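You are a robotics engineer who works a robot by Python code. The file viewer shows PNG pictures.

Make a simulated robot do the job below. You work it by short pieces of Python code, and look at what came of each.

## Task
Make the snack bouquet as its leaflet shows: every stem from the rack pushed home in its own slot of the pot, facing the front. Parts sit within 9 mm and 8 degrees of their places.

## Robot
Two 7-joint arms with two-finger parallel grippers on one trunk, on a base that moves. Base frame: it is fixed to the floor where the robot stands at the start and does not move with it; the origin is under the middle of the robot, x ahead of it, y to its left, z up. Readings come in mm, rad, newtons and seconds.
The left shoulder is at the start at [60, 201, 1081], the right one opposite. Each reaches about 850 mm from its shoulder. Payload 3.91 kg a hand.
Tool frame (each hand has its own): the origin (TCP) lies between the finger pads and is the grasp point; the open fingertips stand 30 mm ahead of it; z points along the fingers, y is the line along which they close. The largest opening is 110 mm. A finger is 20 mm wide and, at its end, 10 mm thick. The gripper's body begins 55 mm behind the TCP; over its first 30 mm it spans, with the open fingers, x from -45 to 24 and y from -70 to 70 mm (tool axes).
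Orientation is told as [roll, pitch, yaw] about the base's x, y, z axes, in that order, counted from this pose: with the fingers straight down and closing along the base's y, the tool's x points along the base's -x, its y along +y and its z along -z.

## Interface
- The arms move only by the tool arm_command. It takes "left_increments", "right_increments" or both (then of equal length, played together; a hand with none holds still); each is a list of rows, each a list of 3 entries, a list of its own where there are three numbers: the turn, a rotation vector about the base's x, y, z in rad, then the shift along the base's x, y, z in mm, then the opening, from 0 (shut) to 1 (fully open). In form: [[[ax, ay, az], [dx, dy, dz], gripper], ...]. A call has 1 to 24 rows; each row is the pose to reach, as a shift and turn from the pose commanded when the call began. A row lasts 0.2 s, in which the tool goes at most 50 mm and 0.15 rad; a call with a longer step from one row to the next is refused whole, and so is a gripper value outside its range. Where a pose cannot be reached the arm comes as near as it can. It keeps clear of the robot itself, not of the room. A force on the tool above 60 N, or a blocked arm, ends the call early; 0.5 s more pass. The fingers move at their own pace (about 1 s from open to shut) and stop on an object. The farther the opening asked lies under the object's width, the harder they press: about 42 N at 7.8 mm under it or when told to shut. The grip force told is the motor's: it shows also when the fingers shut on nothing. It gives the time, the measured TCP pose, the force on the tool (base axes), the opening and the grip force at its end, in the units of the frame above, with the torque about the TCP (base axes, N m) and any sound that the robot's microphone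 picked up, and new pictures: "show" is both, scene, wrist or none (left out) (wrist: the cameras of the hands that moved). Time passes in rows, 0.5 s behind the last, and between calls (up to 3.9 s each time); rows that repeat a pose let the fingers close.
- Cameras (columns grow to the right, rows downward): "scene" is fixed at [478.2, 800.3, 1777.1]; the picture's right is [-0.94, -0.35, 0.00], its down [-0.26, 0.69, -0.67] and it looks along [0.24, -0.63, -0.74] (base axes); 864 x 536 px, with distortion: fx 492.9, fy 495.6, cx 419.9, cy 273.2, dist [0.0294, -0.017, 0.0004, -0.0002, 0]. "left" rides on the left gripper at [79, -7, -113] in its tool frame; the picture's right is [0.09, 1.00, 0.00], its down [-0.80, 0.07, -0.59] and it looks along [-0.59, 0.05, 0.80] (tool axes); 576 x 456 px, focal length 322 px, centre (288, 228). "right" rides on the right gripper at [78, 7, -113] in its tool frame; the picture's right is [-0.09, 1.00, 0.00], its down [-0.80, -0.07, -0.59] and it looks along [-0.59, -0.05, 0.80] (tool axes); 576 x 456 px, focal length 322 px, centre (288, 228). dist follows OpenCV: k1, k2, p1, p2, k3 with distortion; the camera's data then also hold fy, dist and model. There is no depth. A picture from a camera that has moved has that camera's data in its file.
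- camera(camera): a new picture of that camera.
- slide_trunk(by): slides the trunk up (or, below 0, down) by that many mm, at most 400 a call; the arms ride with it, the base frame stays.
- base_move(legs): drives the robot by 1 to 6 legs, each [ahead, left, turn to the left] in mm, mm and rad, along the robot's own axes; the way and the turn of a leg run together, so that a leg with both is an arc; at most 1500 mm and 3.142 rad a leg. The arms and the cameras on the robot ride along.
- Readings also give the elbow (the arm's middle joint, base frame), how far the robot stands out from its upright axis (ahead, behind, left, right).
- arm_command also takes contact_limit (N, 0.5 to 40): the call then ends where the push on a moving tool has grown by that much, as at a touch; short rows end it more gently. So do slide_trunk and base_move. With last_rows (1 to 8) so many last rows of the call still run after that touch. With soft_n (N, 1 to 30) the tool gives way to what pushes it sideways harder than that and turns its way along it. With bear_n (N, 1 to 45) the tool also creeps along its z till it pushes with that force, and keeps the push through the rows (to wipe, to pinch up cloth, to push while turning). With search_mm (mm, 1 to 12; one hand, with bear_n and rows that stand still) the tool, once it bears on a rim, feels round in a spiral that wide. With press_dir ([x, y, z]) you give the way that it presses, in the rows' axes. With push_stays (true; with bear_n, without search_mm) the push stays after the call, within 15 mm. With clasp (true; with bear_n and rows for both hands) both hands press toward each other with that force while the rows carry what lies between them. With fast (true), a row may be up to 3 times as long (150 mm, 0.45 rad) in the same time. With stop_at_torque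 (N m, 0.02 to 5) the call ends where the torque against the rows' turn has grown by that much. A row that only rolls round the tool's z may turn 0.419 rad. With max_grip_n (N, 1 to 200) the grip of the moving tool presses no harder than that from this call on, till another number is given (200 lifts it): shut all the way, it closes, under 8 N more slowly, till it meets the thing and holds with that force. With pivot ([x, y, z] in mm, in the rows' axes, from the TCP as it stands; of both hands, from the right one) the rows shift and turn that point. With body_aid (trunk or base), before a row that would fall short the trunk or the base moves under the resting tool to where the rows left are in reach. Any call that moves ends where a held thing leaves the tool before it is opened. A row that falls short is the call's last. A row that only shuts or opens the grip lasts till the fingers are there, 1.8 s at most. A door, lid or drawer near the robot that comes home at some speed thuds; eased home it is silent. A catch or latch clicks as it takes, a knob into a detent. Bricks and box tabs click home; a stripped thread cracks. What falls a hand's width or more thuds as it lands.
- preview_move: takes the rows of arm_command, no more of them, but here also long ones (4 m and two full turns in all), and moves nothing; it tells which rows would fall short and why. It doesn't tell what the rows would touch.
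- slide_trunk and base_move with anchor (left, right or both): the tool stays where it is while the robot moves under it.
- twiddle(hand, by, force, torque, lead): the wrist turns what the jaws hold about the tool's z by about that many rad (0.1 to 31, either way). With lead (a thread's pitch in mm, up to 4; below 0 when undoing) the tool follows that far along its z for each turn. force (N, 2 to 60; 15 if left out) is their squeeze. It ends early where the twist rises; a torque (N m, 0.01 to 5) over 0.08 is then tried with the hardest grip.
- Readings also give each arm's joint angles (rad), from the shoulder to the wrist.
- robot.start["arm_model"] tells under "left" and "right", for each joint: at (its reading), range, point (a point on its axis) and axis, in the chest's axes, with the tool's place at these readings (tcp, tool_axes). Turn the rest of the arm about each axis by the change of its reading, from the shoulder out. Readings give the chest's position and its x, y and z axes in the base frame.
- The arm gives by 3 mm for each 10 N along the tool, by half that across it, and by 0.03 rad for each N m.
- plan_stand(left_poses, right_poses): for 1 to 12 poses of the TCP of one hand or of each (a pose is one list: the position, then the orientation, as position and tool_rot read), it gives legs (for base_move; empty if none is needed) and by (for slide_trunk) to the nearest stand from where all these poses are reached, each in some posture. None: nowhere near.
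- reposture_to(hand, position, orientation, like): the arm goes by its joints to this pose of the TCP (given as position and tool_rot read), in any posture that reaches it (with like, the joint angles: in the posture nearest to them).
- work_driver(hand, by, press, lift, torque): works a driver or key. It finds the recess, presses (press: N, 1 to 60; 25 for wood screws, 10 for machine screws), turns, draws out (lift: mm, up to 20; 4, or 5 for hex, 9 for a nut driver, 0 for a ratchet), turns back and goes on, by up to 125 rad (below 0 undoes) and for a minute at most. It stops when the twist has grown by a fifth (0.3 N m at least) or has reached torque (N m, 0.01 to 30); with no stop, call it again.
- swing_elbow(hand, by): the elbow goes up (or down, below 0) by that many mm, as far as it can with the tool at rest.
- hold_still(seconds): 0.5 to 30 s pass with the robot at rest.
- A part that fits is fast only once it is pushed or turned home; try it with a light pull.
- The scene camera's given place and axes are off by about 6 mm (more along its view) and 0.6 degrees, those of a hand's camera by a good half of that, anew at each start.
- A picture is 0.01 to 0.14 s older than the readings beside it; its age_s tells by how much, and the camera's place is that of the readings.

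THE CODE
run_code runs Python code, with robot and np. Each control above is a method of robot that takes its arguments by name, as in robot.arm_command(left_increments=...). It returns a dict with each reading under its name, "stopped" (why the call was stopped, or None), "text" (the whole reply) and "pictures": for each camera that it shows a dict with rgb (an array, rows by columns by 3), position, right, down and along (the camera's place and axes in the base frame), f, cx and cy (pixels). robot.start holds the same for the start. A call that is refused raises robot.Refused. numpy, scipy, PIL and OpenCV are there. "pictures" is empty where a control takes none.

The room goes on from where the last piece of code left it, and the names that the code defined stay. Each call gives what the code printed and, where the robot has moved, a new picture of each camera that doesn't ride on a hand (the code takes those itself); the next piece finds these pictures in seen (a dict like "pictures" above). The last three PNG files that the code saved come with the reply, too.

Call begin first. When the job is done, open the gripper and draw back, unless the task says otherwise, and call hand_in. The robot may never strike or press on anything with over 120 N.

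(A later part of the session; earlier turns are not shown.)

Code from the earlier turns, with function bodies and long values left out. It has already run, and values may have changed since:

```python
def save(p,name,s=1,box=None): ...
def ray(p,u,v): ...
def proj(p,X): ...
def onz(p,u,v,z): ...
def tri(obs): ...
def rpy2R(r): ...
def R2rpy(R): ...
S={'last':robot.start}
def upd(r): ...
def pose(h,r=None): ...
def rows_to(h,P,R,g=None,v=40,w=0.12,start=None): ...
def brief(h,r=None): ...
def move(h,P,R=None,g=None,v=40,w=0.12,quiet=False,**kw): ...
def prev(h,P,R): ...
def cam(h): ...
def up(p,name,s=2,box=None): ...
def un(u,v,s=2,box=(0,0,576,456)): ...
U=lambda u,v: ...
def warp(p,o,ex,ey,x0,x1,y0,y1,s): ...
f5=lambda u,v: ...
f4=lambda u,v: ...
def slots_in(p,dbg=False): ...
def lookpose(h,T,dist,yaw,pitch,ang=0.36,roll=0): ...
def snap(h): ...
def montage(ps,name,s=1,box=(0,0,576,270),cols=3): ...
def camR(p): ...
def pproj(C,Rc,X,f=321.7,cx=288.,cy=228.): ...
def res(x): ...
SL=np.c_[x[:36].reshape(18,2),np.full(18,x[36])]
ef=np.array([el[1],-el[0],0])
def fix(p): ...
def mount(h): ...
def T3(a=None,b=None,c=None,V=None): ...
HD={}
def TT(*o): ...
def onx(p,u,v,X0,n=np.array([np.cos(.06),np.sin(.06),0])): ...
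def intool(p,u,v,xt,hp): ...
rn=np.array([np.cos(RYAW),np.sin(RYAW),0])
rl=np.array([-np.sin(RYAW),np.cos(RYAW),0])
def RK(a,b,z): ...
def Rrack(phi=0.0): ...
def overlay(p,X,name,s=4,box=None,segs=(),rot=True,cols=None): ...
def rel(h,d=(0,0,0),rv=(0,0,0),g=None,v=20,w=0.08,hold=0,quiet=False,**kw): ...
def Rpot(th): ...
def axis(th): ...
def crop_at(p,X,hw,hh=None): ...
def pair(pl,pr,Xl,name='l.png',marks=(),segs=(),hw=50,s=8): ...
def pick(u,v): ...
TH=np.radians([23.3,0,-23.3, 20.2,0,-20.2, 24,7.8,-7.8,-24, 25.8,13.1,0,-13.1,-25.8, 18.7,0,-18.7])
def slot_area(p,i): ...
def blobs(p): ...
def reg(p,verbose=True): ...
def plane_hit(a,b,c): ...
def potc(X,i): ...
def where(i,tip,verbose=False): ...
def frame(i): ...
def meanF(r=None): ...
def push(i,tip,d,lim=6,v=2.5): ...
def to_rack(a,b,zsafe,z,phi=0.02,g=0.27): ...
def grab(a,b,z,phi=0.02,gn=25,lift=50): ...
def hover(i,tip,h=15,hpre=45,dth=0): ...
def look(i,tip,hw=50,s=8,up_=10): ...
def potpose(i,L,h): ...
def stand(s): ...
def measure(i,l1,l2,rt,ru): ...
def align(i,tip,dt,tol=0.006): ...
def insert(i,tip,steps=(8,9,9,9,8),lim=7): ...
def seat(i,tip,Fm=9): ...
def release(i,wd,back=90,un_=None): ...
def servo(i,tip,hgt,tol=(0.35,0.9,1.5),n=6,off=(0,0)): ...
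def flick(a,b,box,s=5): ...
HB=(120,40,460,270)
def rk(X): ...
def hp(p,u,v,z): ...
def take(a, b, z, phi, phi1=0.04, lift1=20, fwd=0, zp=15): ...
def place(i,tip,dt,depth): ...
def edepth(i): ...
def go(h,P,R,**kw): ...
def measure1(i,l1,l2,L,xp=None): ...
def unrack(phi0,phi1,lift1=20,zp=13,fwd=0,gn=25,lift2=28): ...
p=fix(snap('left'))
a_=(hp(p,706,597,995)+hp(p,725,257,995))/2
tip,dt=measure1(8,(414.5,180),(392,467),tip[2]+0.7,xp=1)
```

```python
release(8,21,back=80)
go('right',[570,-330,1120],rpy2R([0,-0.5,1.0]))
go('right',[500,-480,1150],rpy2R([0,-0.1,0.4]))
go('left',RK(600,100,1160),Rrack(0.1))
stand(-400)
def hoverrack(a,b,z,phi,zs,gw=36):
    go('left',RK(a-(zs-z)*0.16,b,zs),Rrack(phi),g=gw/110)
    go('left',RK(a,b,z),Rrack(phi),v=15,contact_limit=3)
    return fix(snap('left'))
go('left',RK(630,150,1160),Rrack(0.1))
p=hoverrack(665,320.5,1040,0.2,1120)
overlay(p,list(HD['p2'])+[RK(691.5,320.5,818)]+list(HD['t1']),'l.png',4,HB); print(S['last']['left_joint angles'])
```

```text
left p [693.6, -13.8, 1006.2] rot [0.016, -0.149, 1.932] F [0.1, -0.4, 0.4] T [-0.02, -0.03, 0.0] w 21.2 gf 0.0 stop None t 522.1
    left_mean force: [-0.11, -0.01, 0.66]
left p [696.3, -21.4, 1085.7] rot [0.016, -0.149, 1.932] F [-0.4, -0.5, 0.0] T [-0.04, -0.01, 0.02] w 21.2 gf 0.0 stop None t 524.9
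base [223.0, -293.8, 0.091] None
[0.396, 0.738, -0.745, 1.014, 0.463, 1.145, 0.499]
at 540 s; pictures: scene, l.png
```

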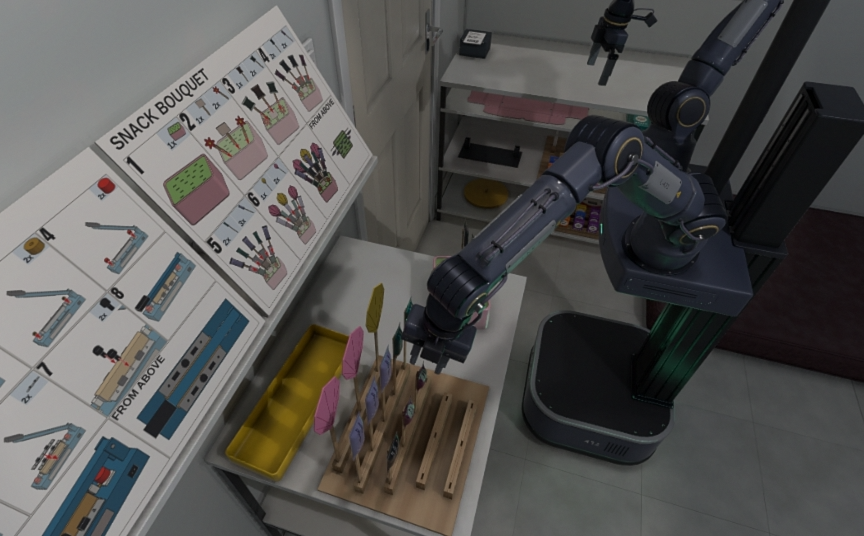

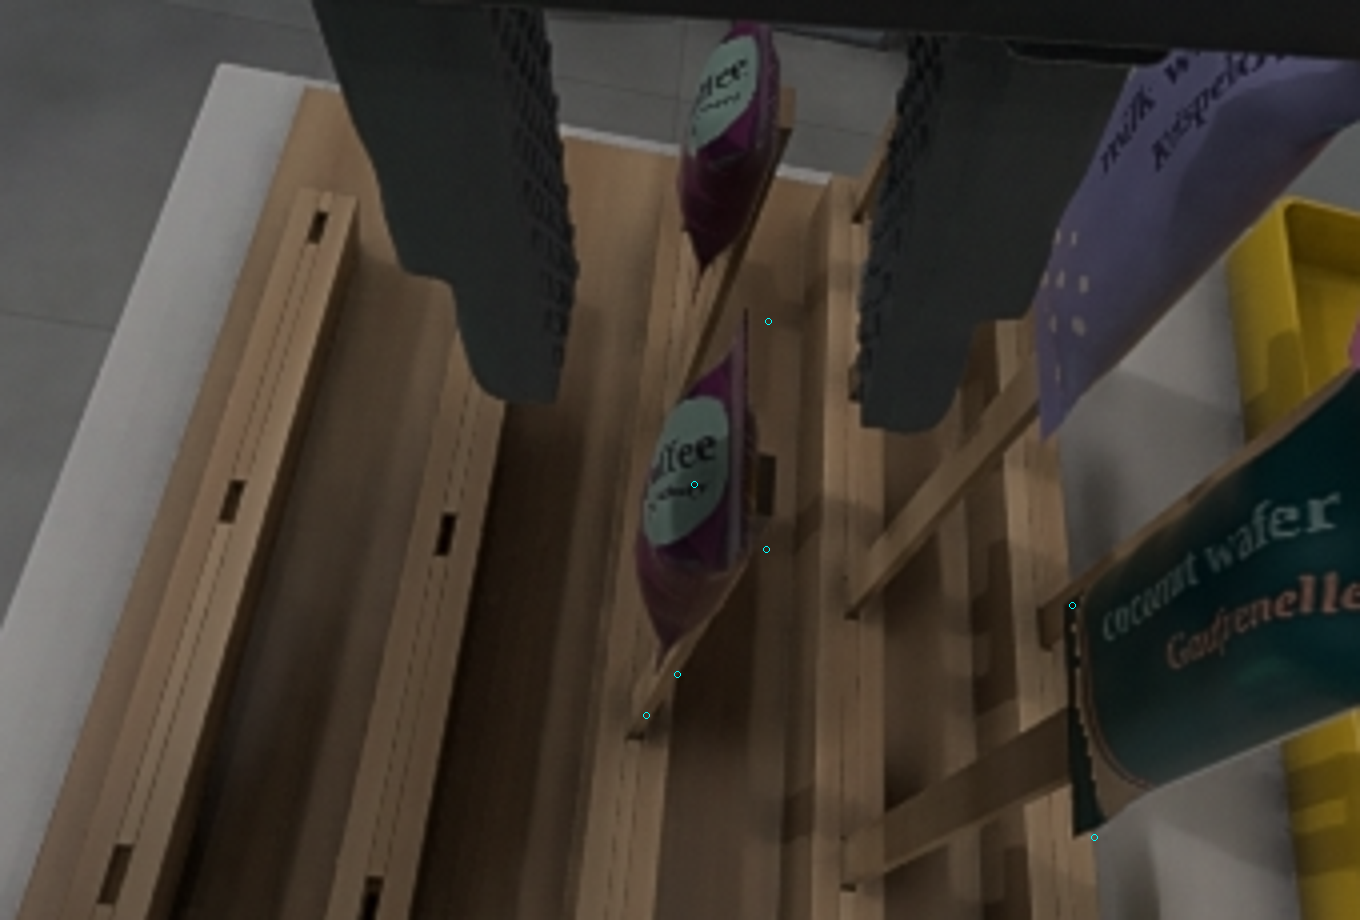

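```python
def look1(i,tip,hw=50,s=8,up_=15):
    pl=reg(snap('left')); Tw=pl['tcpv']+pl['Rv']@tip
    box=crop_at(pl,Tw+axis(TH[i])*up_,int(hw*1.3),hw)
    im=overlay(pl,list(SL)+[Tw],'l.png',s,box); S['boxes']=(box,None,s,1e9); S['pics']=(pl,None); print('pred',potc(Tw,i).round(1)); return pl
def hover(i,tip,h=15,hpre=45):
    R=Rpot(TH[i])
    go('left',SL[i]+axis(TH[i])*hpre-R@tip,R)
    r=go('left',SL[i]+axis(TH[i])*h-R@tip,R,v=15,contact_limit=4); print(r['left_joint angles'])
a_=(hp(p,742,543,992)+hp(p,746,308,992))/2; print(a_)
tip=take(a_[0]+2.6,a_[1],981,0.2,phi1=0.07,lift1=23,fwd=6,zp=20)
go('left',RK(650,320,1080),Rrack(0.03))
go('left',RK(650,200,1180),Rrack(0))
go('left',SL[9]+[0,0,380]+ef*15,Rpot(0))
hover(9,tip,h=55,hpre=150)
pl=look1(9,tip)
```

```text
[675.616 320.675 992.   ]
left p [652.9, 364.0, 981.1] rot [-0.204, -0.002, 1.635] F [-0.3, 0.2, 0.3] T [-0.02, 0.0, 0.04] w 35.8 gf 0.0 stop None t 542.6
left p [652.9, 364.2, 980.9] rot [-0.194, 0.0, 1.633] F [-0.2, -0.1, -0.5] T [0.02, 0.15, -0.01] w 20.8 gf 8.7 stop None t 545.6
    left_mean force: [-0.33, -0.09, 0.01]
left p [652.0, 363.2, 1005.1] rot [-0.194, 0.0, 1.633] F [-1.3, -0.6, -1.1] T [0.01, 0.21, 0.0] w 20.5 gf 7.5 stop None t 547.1
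    left_mean force: [-0.54, 0.09, -0.37]
left p [648.1, 363.6, 1007.5] rot [-0.068, 0.002, 1.633] F [0.4, 0.3, -0.4] T [0.01, -0.01, -0.02] w 17.7 gf 10.5 stop None t 549.4
    left_mean force: [0.07, -0.06, -0.32]
left p [648.1, 363.9, 1007.5] rot [-0.068, 0.003, 1.635] F [-0.2, -0.1, 0.9] T [-0.01, -0.01, 0.0] w 17.6 gf 23.2 stop None t 550.3
    left_mean force: [-0.23, 0.18, -0.01]
left p [647.9, 362.9, 1034.1] rot [-0.068, 0.003, 1.635] F [0.3, 0.0, -0.1] T [-0.01, -0.03, 0.01] w 17.4 gf 23.1 stop None t 551.6
    left_mean force: [0.15, 0.02, -0.15]
[-0.874, 1.031, -0.956, 1.264, 0.063, 1.382, 1.976]
left n 8 err 0.06 0.16 d [-0.   0.   0.3] [1.5 0.1 0.5]
pred [-1.9 -3.4 55.4]
at 562 s; pictures: scene, l.png
```

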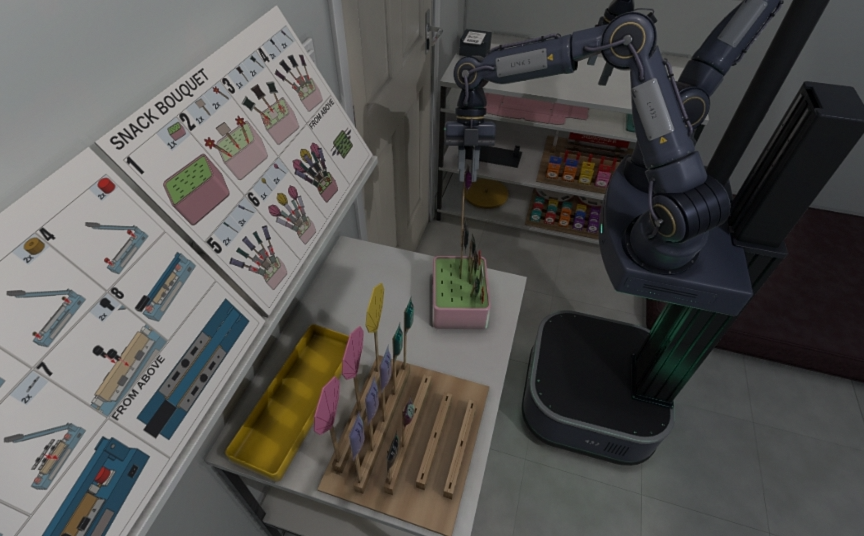

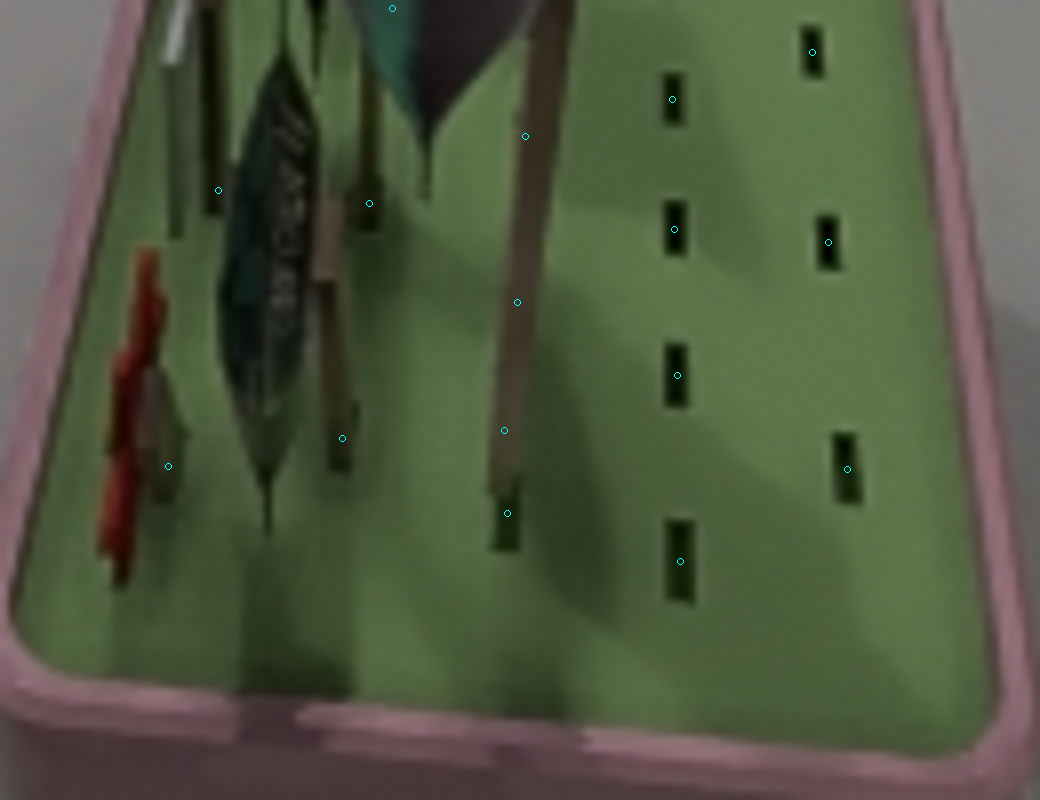

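```python
def measure1(i,l1,l2,L,xp=None):
    pl=S['pics'][0]; Rv,tv=pl['Rv'],pl['tcpv']
    def tr(q):
        o,w=ray(*pick(*q)); return Rv.T@(o-tv),Rv.T@w
    o,w2=tr(l2); _,w1=tr(l1); n=np.cross(w1,w2)
    E=o+w2*(L-o[2])/w2[2]
    ony=lambda x,z: o[1]-(n[0]*(x-o[0])+n[2]*(z-o[2]))/n[1]
    t=np.array([E[0]-(4.1+7*w2[0]/w2[2]),E[1],L])
    xp=0.25*t[0] if xp is None else xp
    top=np.array([xp,ony(xp+5,20),20]); dt=(top-t)/np.linalg.norm(top-t)
    print('tip tool',t.round(2),'top',top.round(2),'dir tool',dt.round(3),'rel slot',potc(tv+Rv@t,i).round(1))
    return t,dt
def edepth(i): return 44.2+60*TH[i]**2
tip,dt=measure1(9,(540,100),(501,492),tip[2]+0.7)
place(9,tip,dt,edepth(9))
pl=look1(9,tip,up_=110,hw=80,s=5)
```

```text
tip tool [  4.15  -8.06 195.6 ] top [ 1.04 -7.39 20.  ] dir tool [-0.018  0.004 -1.   ] rel slot [-1.8 -7.6 54.7]
  turn [1.23 0.34 0.07]
  turn [-0.04  0.13  0.09]
  err [-1.78 -7.92 46.55]
  err [ 0.21 -1.03 -0.39]
  err [ 0.29 -1.04  5.75]
  err [ 0.03  0.52 -1.23]
  pos [ 0.1  0.2 -5.3] F(back,left,up) [-0.1  0.  -0.1] T [-0.03 -0.02  0.01] w 17.4 None []
  pos [ -0.3   0.2 -14.9] F(back,left,up) [ 0.2 -0.1  0.2] T [-0.03 -0.   -0.01] w 17.4 None []
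  pos [ -0.1   0.4 -24.3] F(back,left,up) [-0.4 -0.2 -0.1] T [0.03 0.07 0.01] w 17.4 None []
  pos [ -0.3  -0.1 -32.4] F(back,left,up) [-1.1 -0.4 -0.3] T [-0.04  0.22 -0.01] w 17.4 None []
  pos [ -0.2   0.4 -42.2] F(back,left,up) [-1.6 -0.9  0.1] T [-0.13  0.22  0.01] w 17.4 None []
  pos [ -0.2   1.3 -51.6] F(back,left,up) [-0.4 -0.1 -0.3] T [ 0.02  0.11 -0.02] w 17.4 None []
  pos [ -0.3   0.6 -52.6] F(back,left,up) [-0.6  0.7  3.9] T [ 0.13  0.05 -0.01] w 17.4 None []
  pos [ -0.3   0.5 -52.7] F(back,left,up) [-1.2  1.3 11.7] T [0.15 0.18 0.03] w 17.4 None []
left n 6 err 0.03 0.05 d [ 0.3 -0.1 -0.6] [-1.5 -1.3 -1.4]
pred [ -0.3   0.1 -52.1]
at 582 s; pictures: scene, l.png
```

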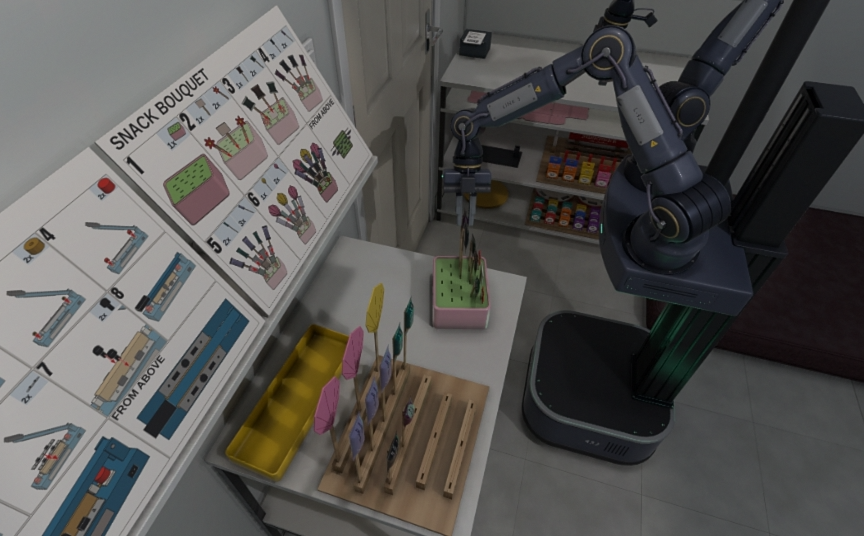

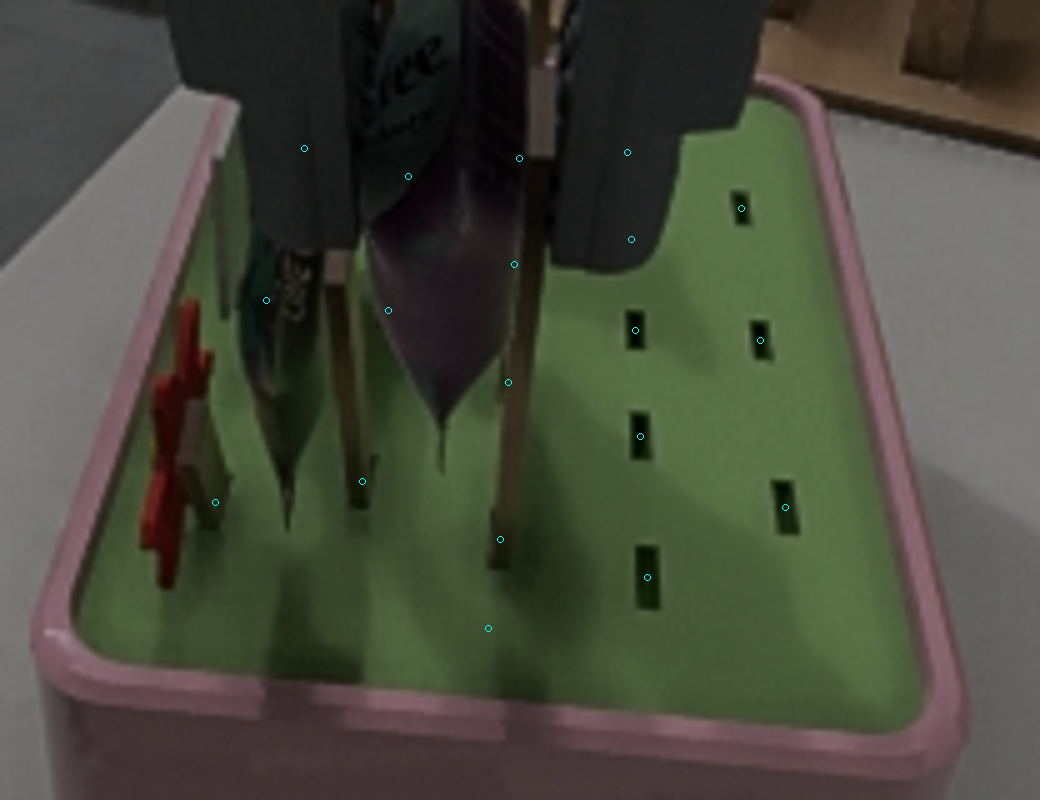

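```python
release(9,25,back=80)
go('left',SL[9]+[0,0,300],Rpot(0))
go('left',RK(590,50,1170),Rrack(0.1))
stand(-150)
p=hoverrack(666,395.5,1040,0.2,1130)
overlay(p,list(HD['p1'])+[RK(691.5,395.5,818)]+list(HD['l3']),'l.png',4,HB); print(S['last']['left_joint angles'])
```

```text
left p [714.5, -82.9, 989.1] rot [0.006, -0.439, 1.932] F [-0.4, 0.3, 0.5] T [0.01, 0.02, -0.01] w 24.9 gf 0.0 stop None t 583.8
    left_mean force: [-0.13, 0.02, 0.4]
left p [724.9, -113.4, 1059.4] rot [0.006, -0.439, 1.932] F [1.0, 0.4, -0.2] T [0.02, 0.01, 0.01] w 24.9 gf 0.1 stop None t 586.9
base [198.0, -42.3, 0.093] None
[-0.12, 0.557, -0.845, 1.555, 0.321, 0.845, 0.766]
at 598 s; pictures: scene, l.png
```

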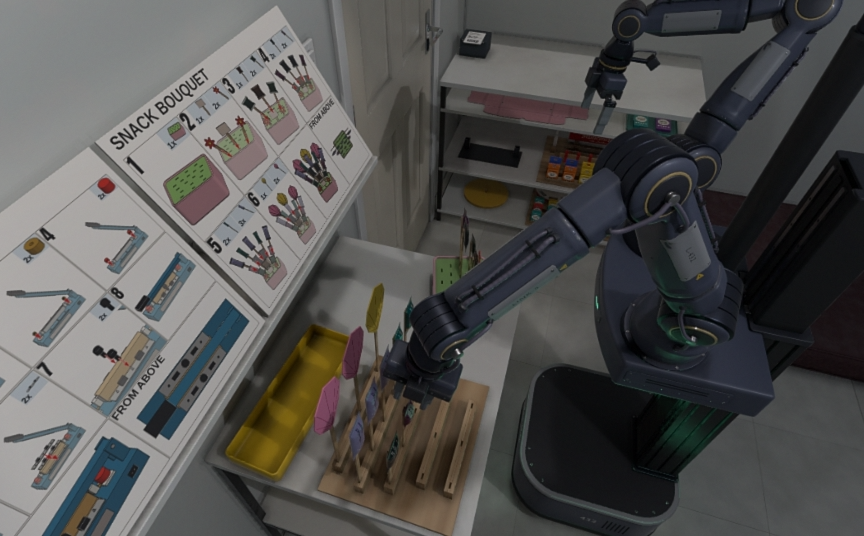

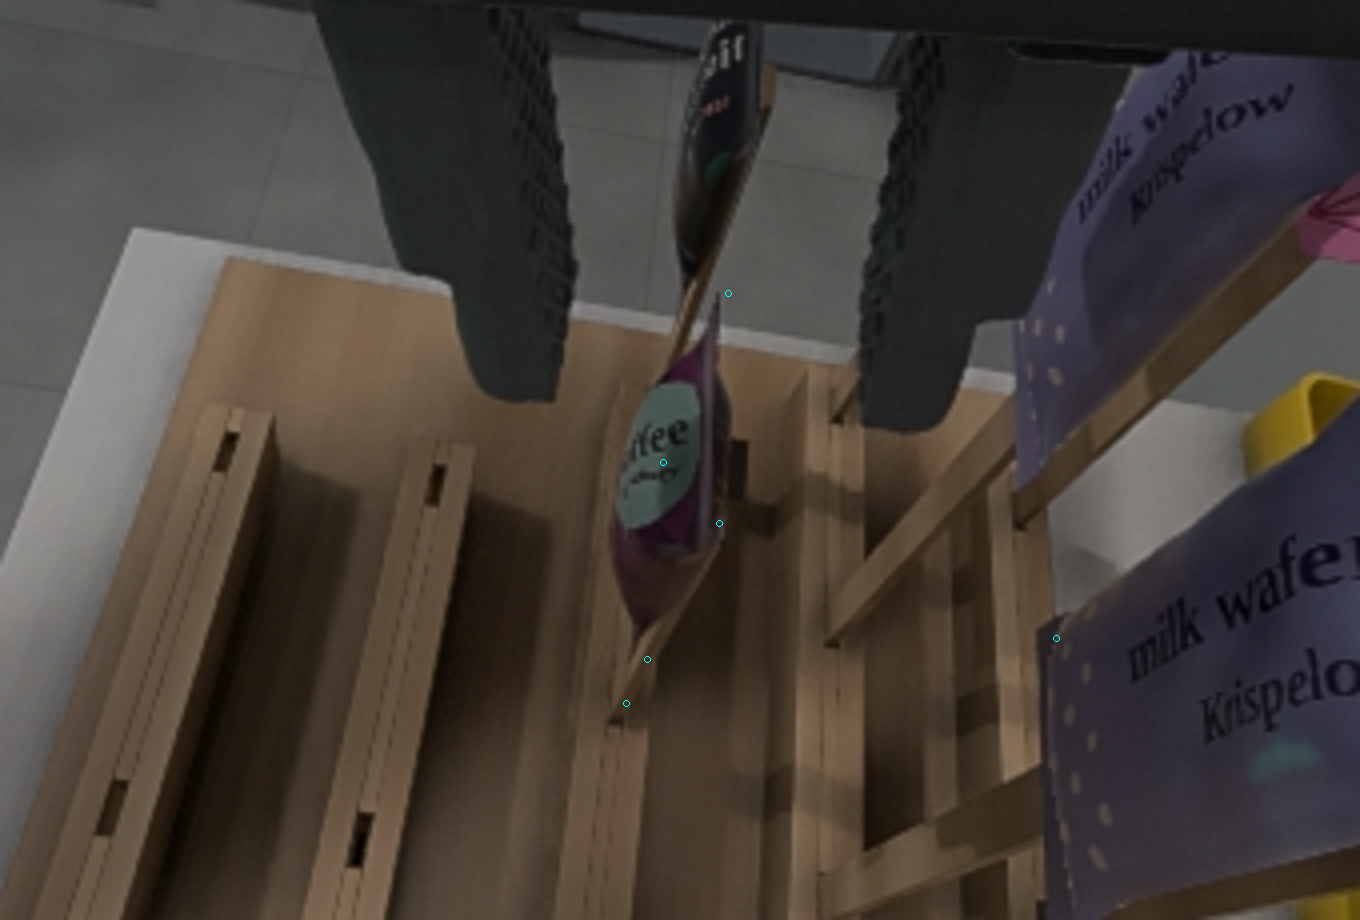

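```python
a_=(hp(p,711,525,992)+hp(p,719,290,992))/2; print(a_)
tip=take(a_[0]+2.6,a_[1],981,0.2,phi1=0.07,lift1=23,fwd=6,zp=20)
go('left',RK(645,395,1080),Rrack(0.03))
go('left',RK(645,200,1180),Rrack(0))
hover(6,tip,h=55,hpre=150)
pl=look1(6,tip)
```

```text
[675.874 396.18  992.   ]
left p [647.4, 436.0, 982.0] rot [-0.198, -0.003, 1.633] F [-0.2, 0.0, 0.0] T [0.01, 0.05, 0.02] w 36.1 gf 0.1 stop None t 601.1
left p [647.9, 436.3, 982.2] rot [-0.194, 0.001, 1.632] F [-0.7, -0.4, 0.0] T [-0.05, 0.2, -0.02] w 20.4 gf 8.8 stop None t 603.9
    left_mean force: [-0.49, -0.22, 0.05]
left p [646.0, 437.2, 1005.4] rot [-0.194, 0.0, 1.632] F [-1.0, 0.3, 0.5] T [0.01, 0.24, 0.0] w 20.1 gf 7.9 stop None t 605.5
    left_mean force: [-1.02, 0.03, -0.58]
left p [644.4, 436.7, 1007.7] rot [-0.063, -0.003, 1.637] F [-0.1, 0.2, -0.2] T [-0.04, -0.02, 0.01] w 17.8 gf 10.8 stop None t 607.8
    left_mean force: [-0.17, 0.12, -0.01]
left p [644.4, 435.2, 1007.7] rot [-0.068, -0.004, 1.635] F [0.0, -0.2, -0.2] T [0.0, 0.05, -0.02] w 17.5 gf 23.7 stop None t 608.7
    left_mean force: [-0.24, 0.09, -0.14]
left p [640.7, 435.9, 1034.5] rot [-0.072, -0.005, 1.635] F [-0.9, 0.4, -0.4] T [0.0, -0.01, -0.03] w 17.5 gf 23.5 stop None t 610.0
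    left_mean force: [-0.18, 0.14, 0.04]
[-0.744, 0.442, -0.935, 1.873, 0.517, 0.956, 1.395]
left n 7 err 0.06 0.15 d [-0.2 -0.2  0.1] [-1.1  1.2  0.2]
pred [-1.   0.9 56.2]
at 619 s; pictures: scene, l.png
```

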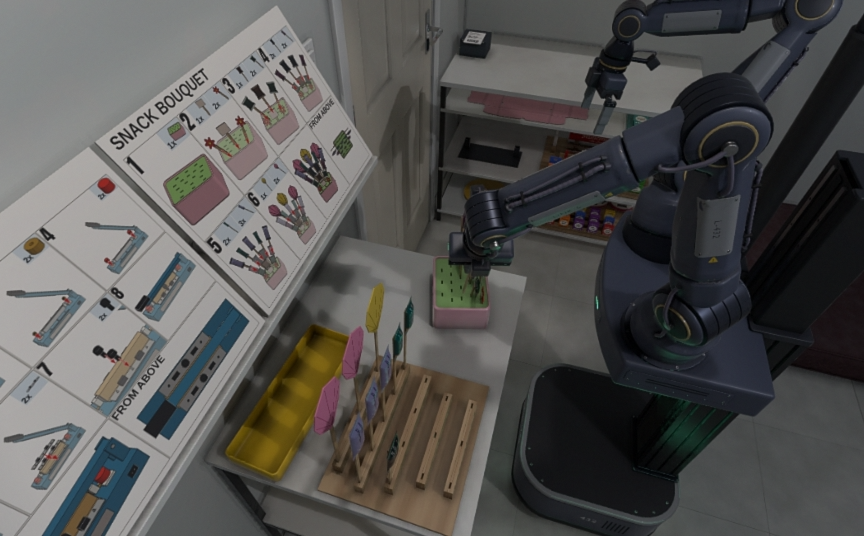

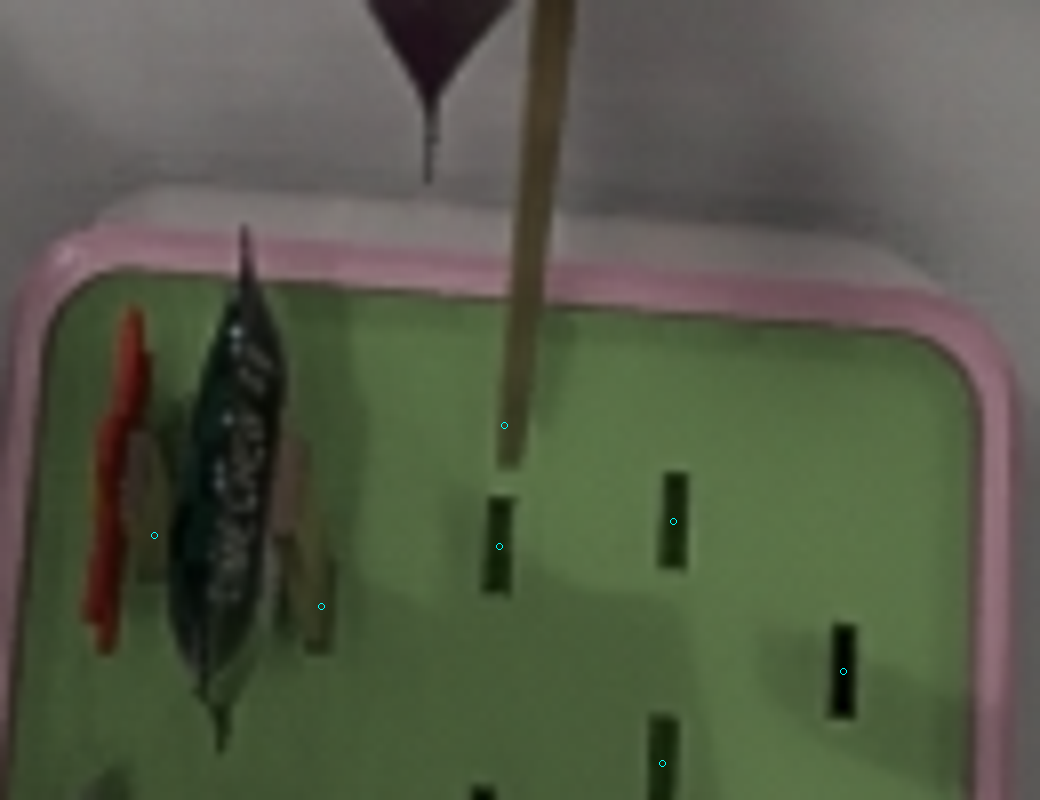

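```python
tip,dt=measure1(6,(543,100),(510,469),tip[2]+0.7)
out=place(6,tip,dt,edepth(6)-1)
pl=look1(6,tip,up_=110,hw=80,s=5)
def homeok(i,out): return out is not None and abs(-out[0][2]-edepth(i))<3.5 and out[1][2]>5
if homeok(6,out):
    release(6,25,back=80)
    go('left',RK(620,220,1140),Rrack(0.1))
    p=hoverrack(667,470.5,1040,0.2,1130)
    overlay(p,list(HD['d1'])+[RK(691.5,470.5,818)]+list(HD['l2']),'l2.png',4,HB); print(S['last']['left_joint angles'])
```

```text
tip tool [  2.16  -9.01 196.9 ] top [ 0.54 -7.42 20.  ] dir tool [-0.009  0.009 -1.   ] rel slot [-0.1 -1.2 55.5]
  turn [0.31 0.56 0.34]
  turn [0.25 0.07 0.19]
  err [ 0.52 -1.88 46.62]
  err [-0.32 -0.51 -0.92]
  err [-0.25 -0.59  5.34]
  err [ 0.78 -0.48 -0.02]
  err [ 0.48 -1.12 -0.29]
  err [ 0.17  0.34 -0.22]
  pos [-0.6 -0.5 -5.2] F(back,left,up) [ 0.2 -0.6 -0.5] T [-0.12 -0.03 -0.01] w 17.5 None []
  pos [ -0.5   0.7 -14.7] F(back,left,up) [ 0.2 -0.4 -0.2] T [ 0.02 -0.03 -0.01] w 17.5 None []
  pos [ -0.4  -0.4 -24.3] F(back,left,up) [ 0.1  0.4 -0.2] T [0.02 0.01 0.01] w 17.5 None []
  pos [ -0.4  -0.3 -31.3] F(back,left,up) [ 0.3  0.2 -0.1] T [-0.01  0.04  0.06] w 17.5 None []
  pos [ -0.6   0.4 -41.8] F(back,left,up) [ 0.3 -0.1 -0.4] T [ 0.02 -0.01 -0.02] w 17.5 None []
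  pos [ -0.4   0.2 -50.4] F(back,left,up) [-0.4  0.1 -0.4] T [-0.02  0.01  0.01] w 17.5 None []
  pos [ -0.5  -0.  -53.6] F(back,left,up) [0.  0.2 1.2] T [0.04 0.02 0.01] w 17.5 None []
  pos [ -0.5  -0.  -53.4] F(back,left,up) [-0.3 -0.1  6.8] T [-0.03  0.03 -0.02] w 17.5 None []
  pos [ -0.4   0.  -53.5] F(back,left,up) [-1.2 -0.5 15. ] T [-0.08  0.11  0.01] w 17.5 None []
left n 6 err 0.05 0.24 d [ 0.1 -0.3 -0.8] [-0.3 -0.  -0.2]
pred [ -0.4   0.1 -53.5]
left p [636.0, 122.4, 987.4] rot [0.011, 0.417, 1.939] F [-0.1, 0.7, 0.4] T [-0.01, -0.02, 0.0] w 25.5 gf 0.1 stop None t 641.9
    left_mean force: [0.18, 0.26, 0.28]
left p [625.8, 154.1, 1059.8] rot [0.01, 0.417, 1.937] F [-1.1, -0.2, -0.1] T [0.02, 0.02, 0.01] w 25.5 gf 0.0 stop None t 644.7
[0.073, 0.648, -0.864, 1.335, 0.449, 0.984, 0.592]
at 653 s; pictures: scene, l.png, l2.png
```

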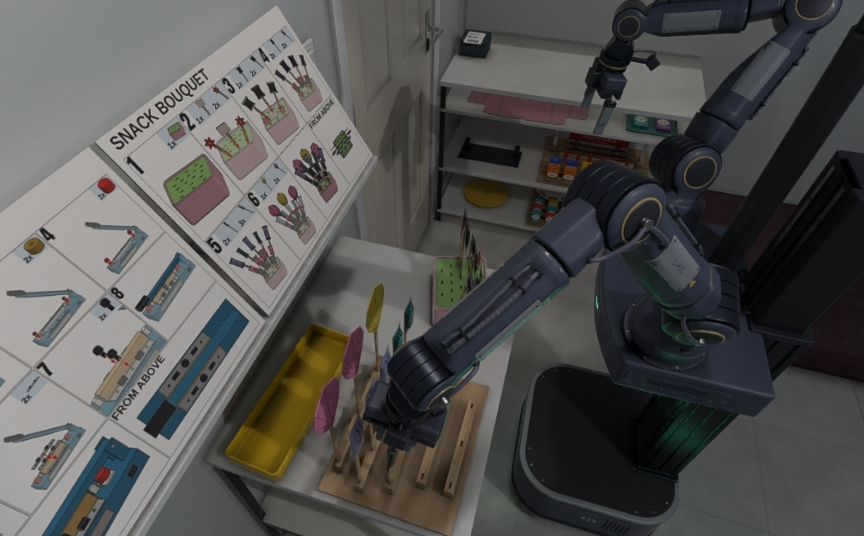

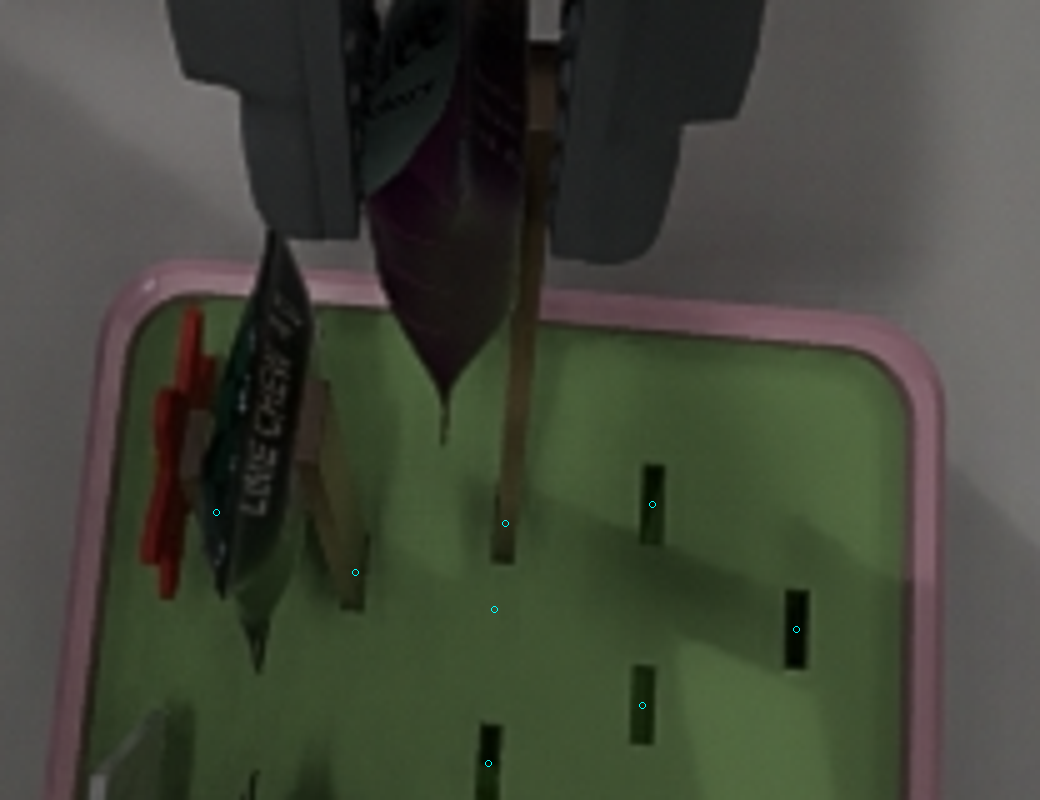

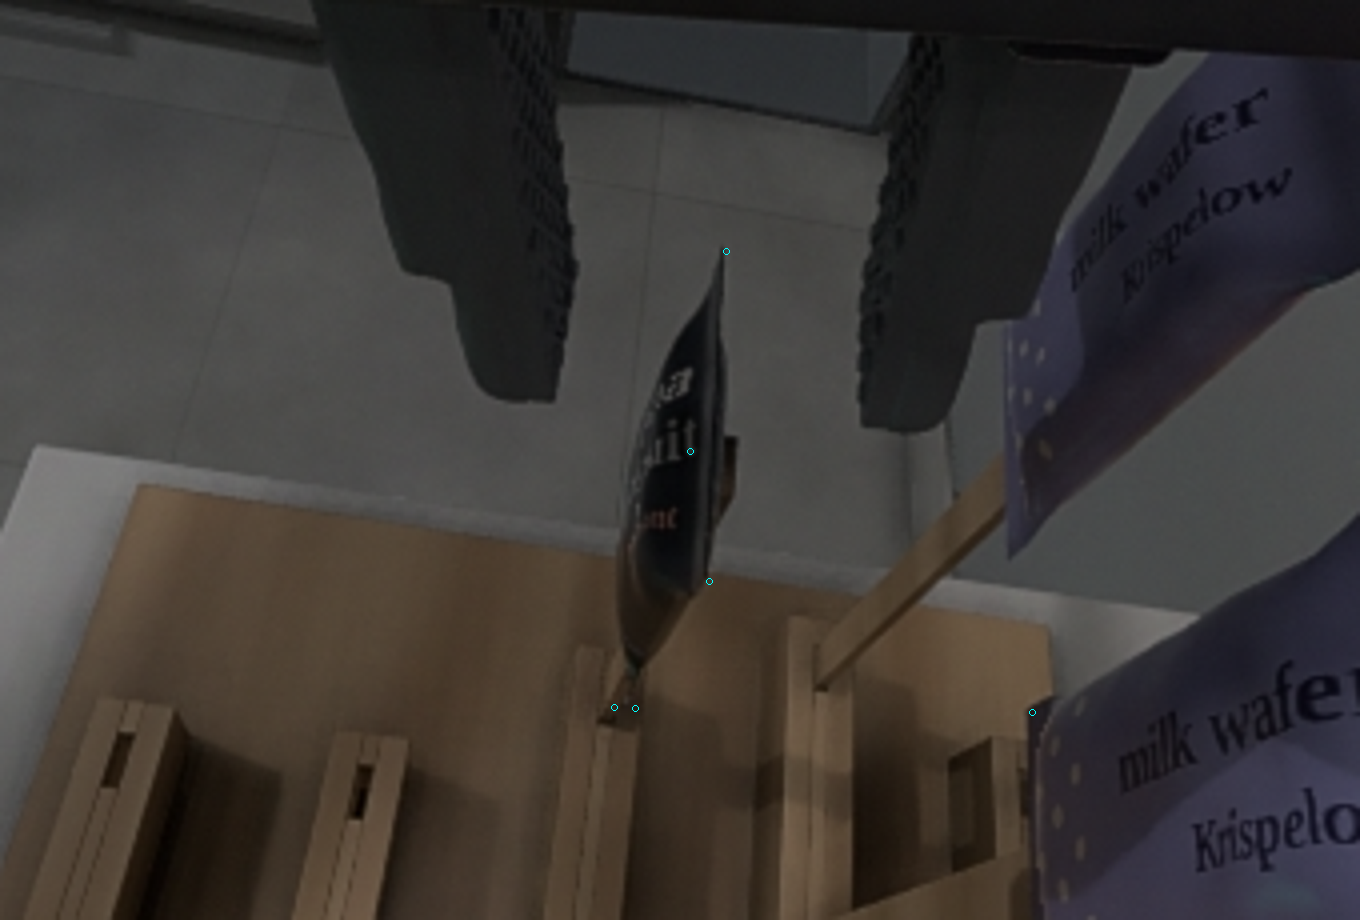

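```python
a_=(hp(p,707,577,995)+hp(p,723,247,995))/2; print(a_)
tip=take(a_[0]+2.6,a_[1],982,0.22,phi1=0.07,lift1=23,fwd=6,zp=20)
go('left',RK(645,470,1080),Rrack(0.03))
go('left',RK(645,250,1225),Rrack(0))
hover(7,tip,h=55,hpre=170)
pl=look1(7,tip)
```

```text
[678.017 472.026 995.   ]
left p [646.7, 511.0, 983.5] rot [-0.216, 0.006, 1.641] F [0.7, -0.7, 0.0] T [-0.04, 0.02, -0.03] w 36.8 gf 0.0 stop None t 655.9
left p [646.7, 510.9, 983.6] rot [-0.214, 0.004, 1.641] F [-1.3, -1.2, 2.3] T [0.03, 0.1, 0.0] w 16.8 gf 6.5 stop None t 659.1
    left_mean force: [-0.32, 0.04, 1.01]
left p [645.3, 512.3, 1006.0] rot [-0.213, 0.0, 1.641] F [-1.5, -0.7, 0.1] T [-0.04, 0.2, -0.03] w 16.4 gf 11.4 stop None t 661.0
    left_mean force: [-0.69, -0.13, -0.18]
left p [640.9, 510.9, 1008.6] rot [-0.066, 0.0, 1.637] F [-0.2, -0.5, -0.1] T [0.0, 0.01, -0.01] w 13.7 gf 6.3 stop None t 663.3
    left_mean force: [-0.13, -0.04, 0.12]
left p [641.0, 510.7, 1008.9] rot [-0.066, 0.0, 1.637] F [0.7, 0.5, 0.3] T [0.01, -0.03, 0.02] w 13.3 gf 24.6 stop None t 664.2
    left_mean force: [0.04, 0.08, 0.04]
left p [640.5, 512.2, 1037.4] rot [-0.066, 0.0, 1.639] F [-0.3, -0.4, 0.5] T [-0.01, 0.04, 0.02] w 13.3 gf 24.8 stop None t 665.5
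    left_mean force: [0.18, 0.02, 0.02]
[-1.042, 0.737, -1.025, 1.62, 0.44, 1.119, 1.791]
left n 5 err 0.06 0.17 d [ 0.  -0.  -0.8] [-0.7 -0.2 -1.1]
pred [-1.7 -0.4 55.9]
at 676 s; pictures: scene, l.png
```

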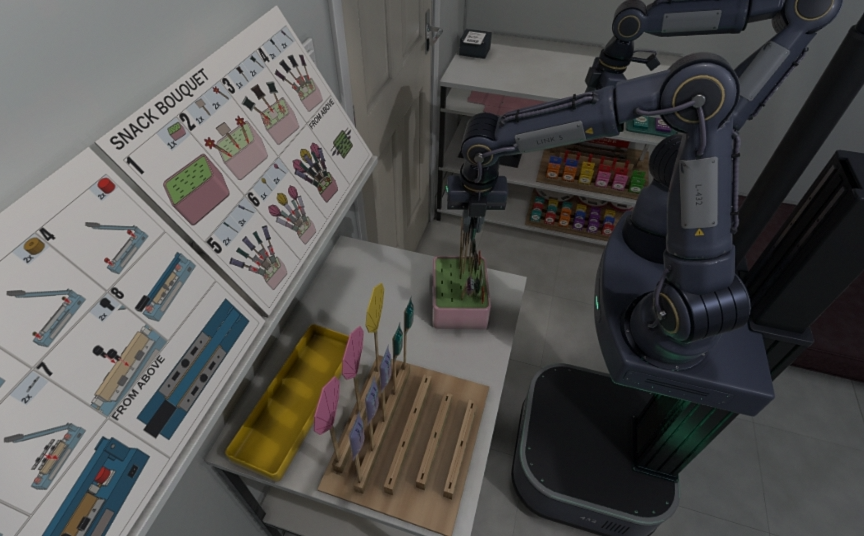

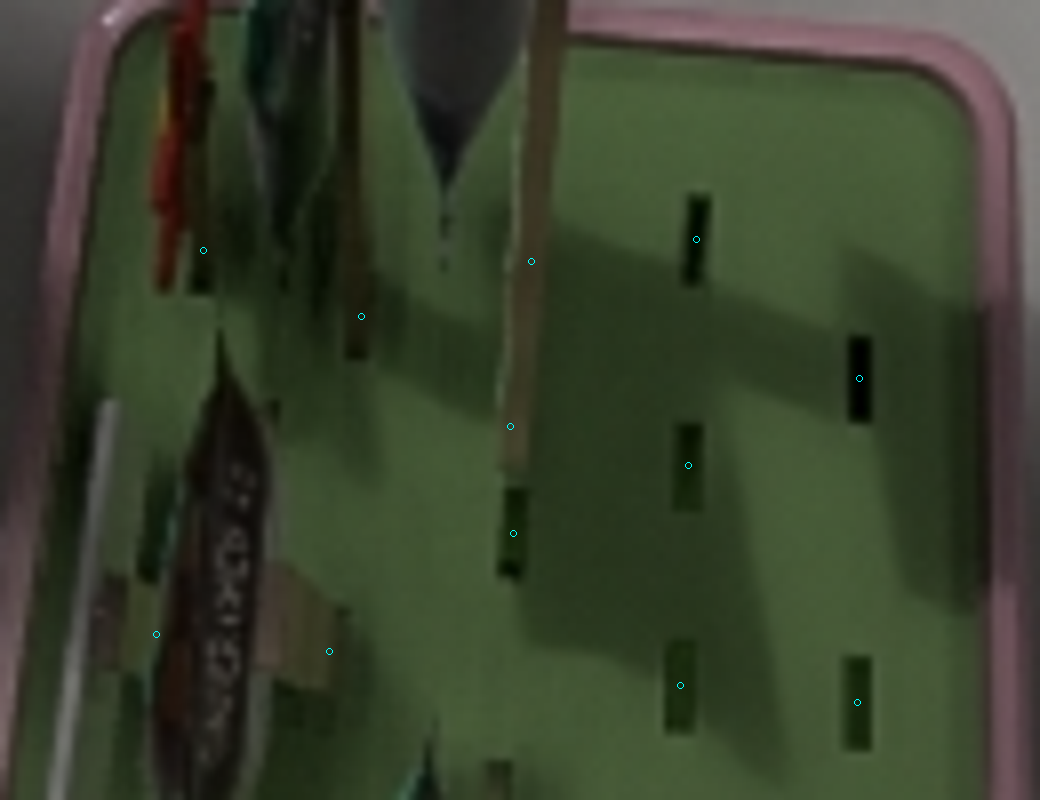

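```python
tip,dt=measure1(7,(541,100),(512,470),tip[2]+0.7)
out=place(7,tip,dt,edepth(7))
pl=look1(7,tip,up_=110,hw=80,s=5)
if homeok(7,out):
    release(7,21,back=80)
    go('left',RK(650,130,1180),Rrack(0.05))
    p=hoverrack(724,294,1105,0.08,1170,gw=34)
    overlay(p,list(HD['t1'])+[RK(746.5,294,818)],'l2.png',4,HB); print(S['last']['left_joint angles'])
```

```text
tip tool [  2.15  -6.5  198.3 ] top [ 0.54 -5.63 20.  ] dir tool [-0.009  0.005 -1.   ] rel slot [-1.1 -2.5 55.2]
  turn [ 0.77  0.27 -0.1 ]
  turn [0.17 0.24 0.36]
  err [-1.65 -1.72 45.71]
  err [ 0.89 -1.68  0.09]
  err [ 0.65 -1.1   5.49]
  err [ 0.49 -0.31  0.53]
  err [0.23 0.4  0.23]
  pos [ 0.7  0.1 -4.9] F(back,left,up) [ 0.   0.1 -0. ] T [-0.02 -0.01  0.04] w 13.3 None []
  pos [  0.3  -0.  -14.5] F(back,left,up) [-0.1 -0.1 -0. ] T [-0.01  0.09  0.01] w 13.3 None []
  pos [ -0.3   0.  -23.7] F(back,left,up) [-0.4 -0.2 -0.2] T [ 0.    0.01 -0.04] w 13.3 None []
  pos [ -0.1   0.3 -32.1] F(back,left,up) [-0.3 -0.  -0.5] T [-0.07 -0.01  0.01] w 13.3 None []
  pos [ -0.5   0.3 -41. ] F(back,left,up) [ 0.3 -0.4  0. ] T [-0.06 -0.01 -0.01] w 13.3 None []
  pos [ -0.6   0.3 -43.6] F(back,left,up) [ 0.  -0.5 -0.2] T [-0.05 -0.02 -0.03] w 13.3 None []
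  pos [ -0.5   0.3 -47.6] F(back,left,up) [ 0.6 -0.3 -0.2] T [-0.05 -0.05  0.  ] w 13.3 None []
  pos [ -0.5   0.3 -47.6] F(back,left,up) [-0.3 -0.3  6.9] T [-0.01  0.   -0.01] w 13.2 None []
  pos [ -0.4   0.3 -48. ] F(back,left,up) [-0.2  0.1 13.5] T [ 0.   -0.    0.01] w 13.2 None []
left n 6 err 0.07 0.4 d [ 0.1 -0.4 -1.7] [-1.5 -0.2 -0.8]
pred [ -0.4   0.3 -47.9]
left p [665.6, 54.7, 1005.9] rot [0.002, 0.128, 1.925] F [-1.0, 0.3, 0.6] T [0.0, 0.0, -0.02] w 20.9 gf 0.0 stop None t 698.9
    left_mean force: [0.03, 0.18, 1.3]
left p [659.6, 65.0, 1085.6] rot [-0.002, 0.13, 1.924] F [0.0, -0.4, 0.5] T [0.02, 0.0, 0.02] w 20.9 gf 0.1 stop None t 701.7
[-0.422, 0.695, -0.983, 1.323, 0.288, 1.178, 1.07]
at 708 s; pictures: scene, l.png, l2.png
```

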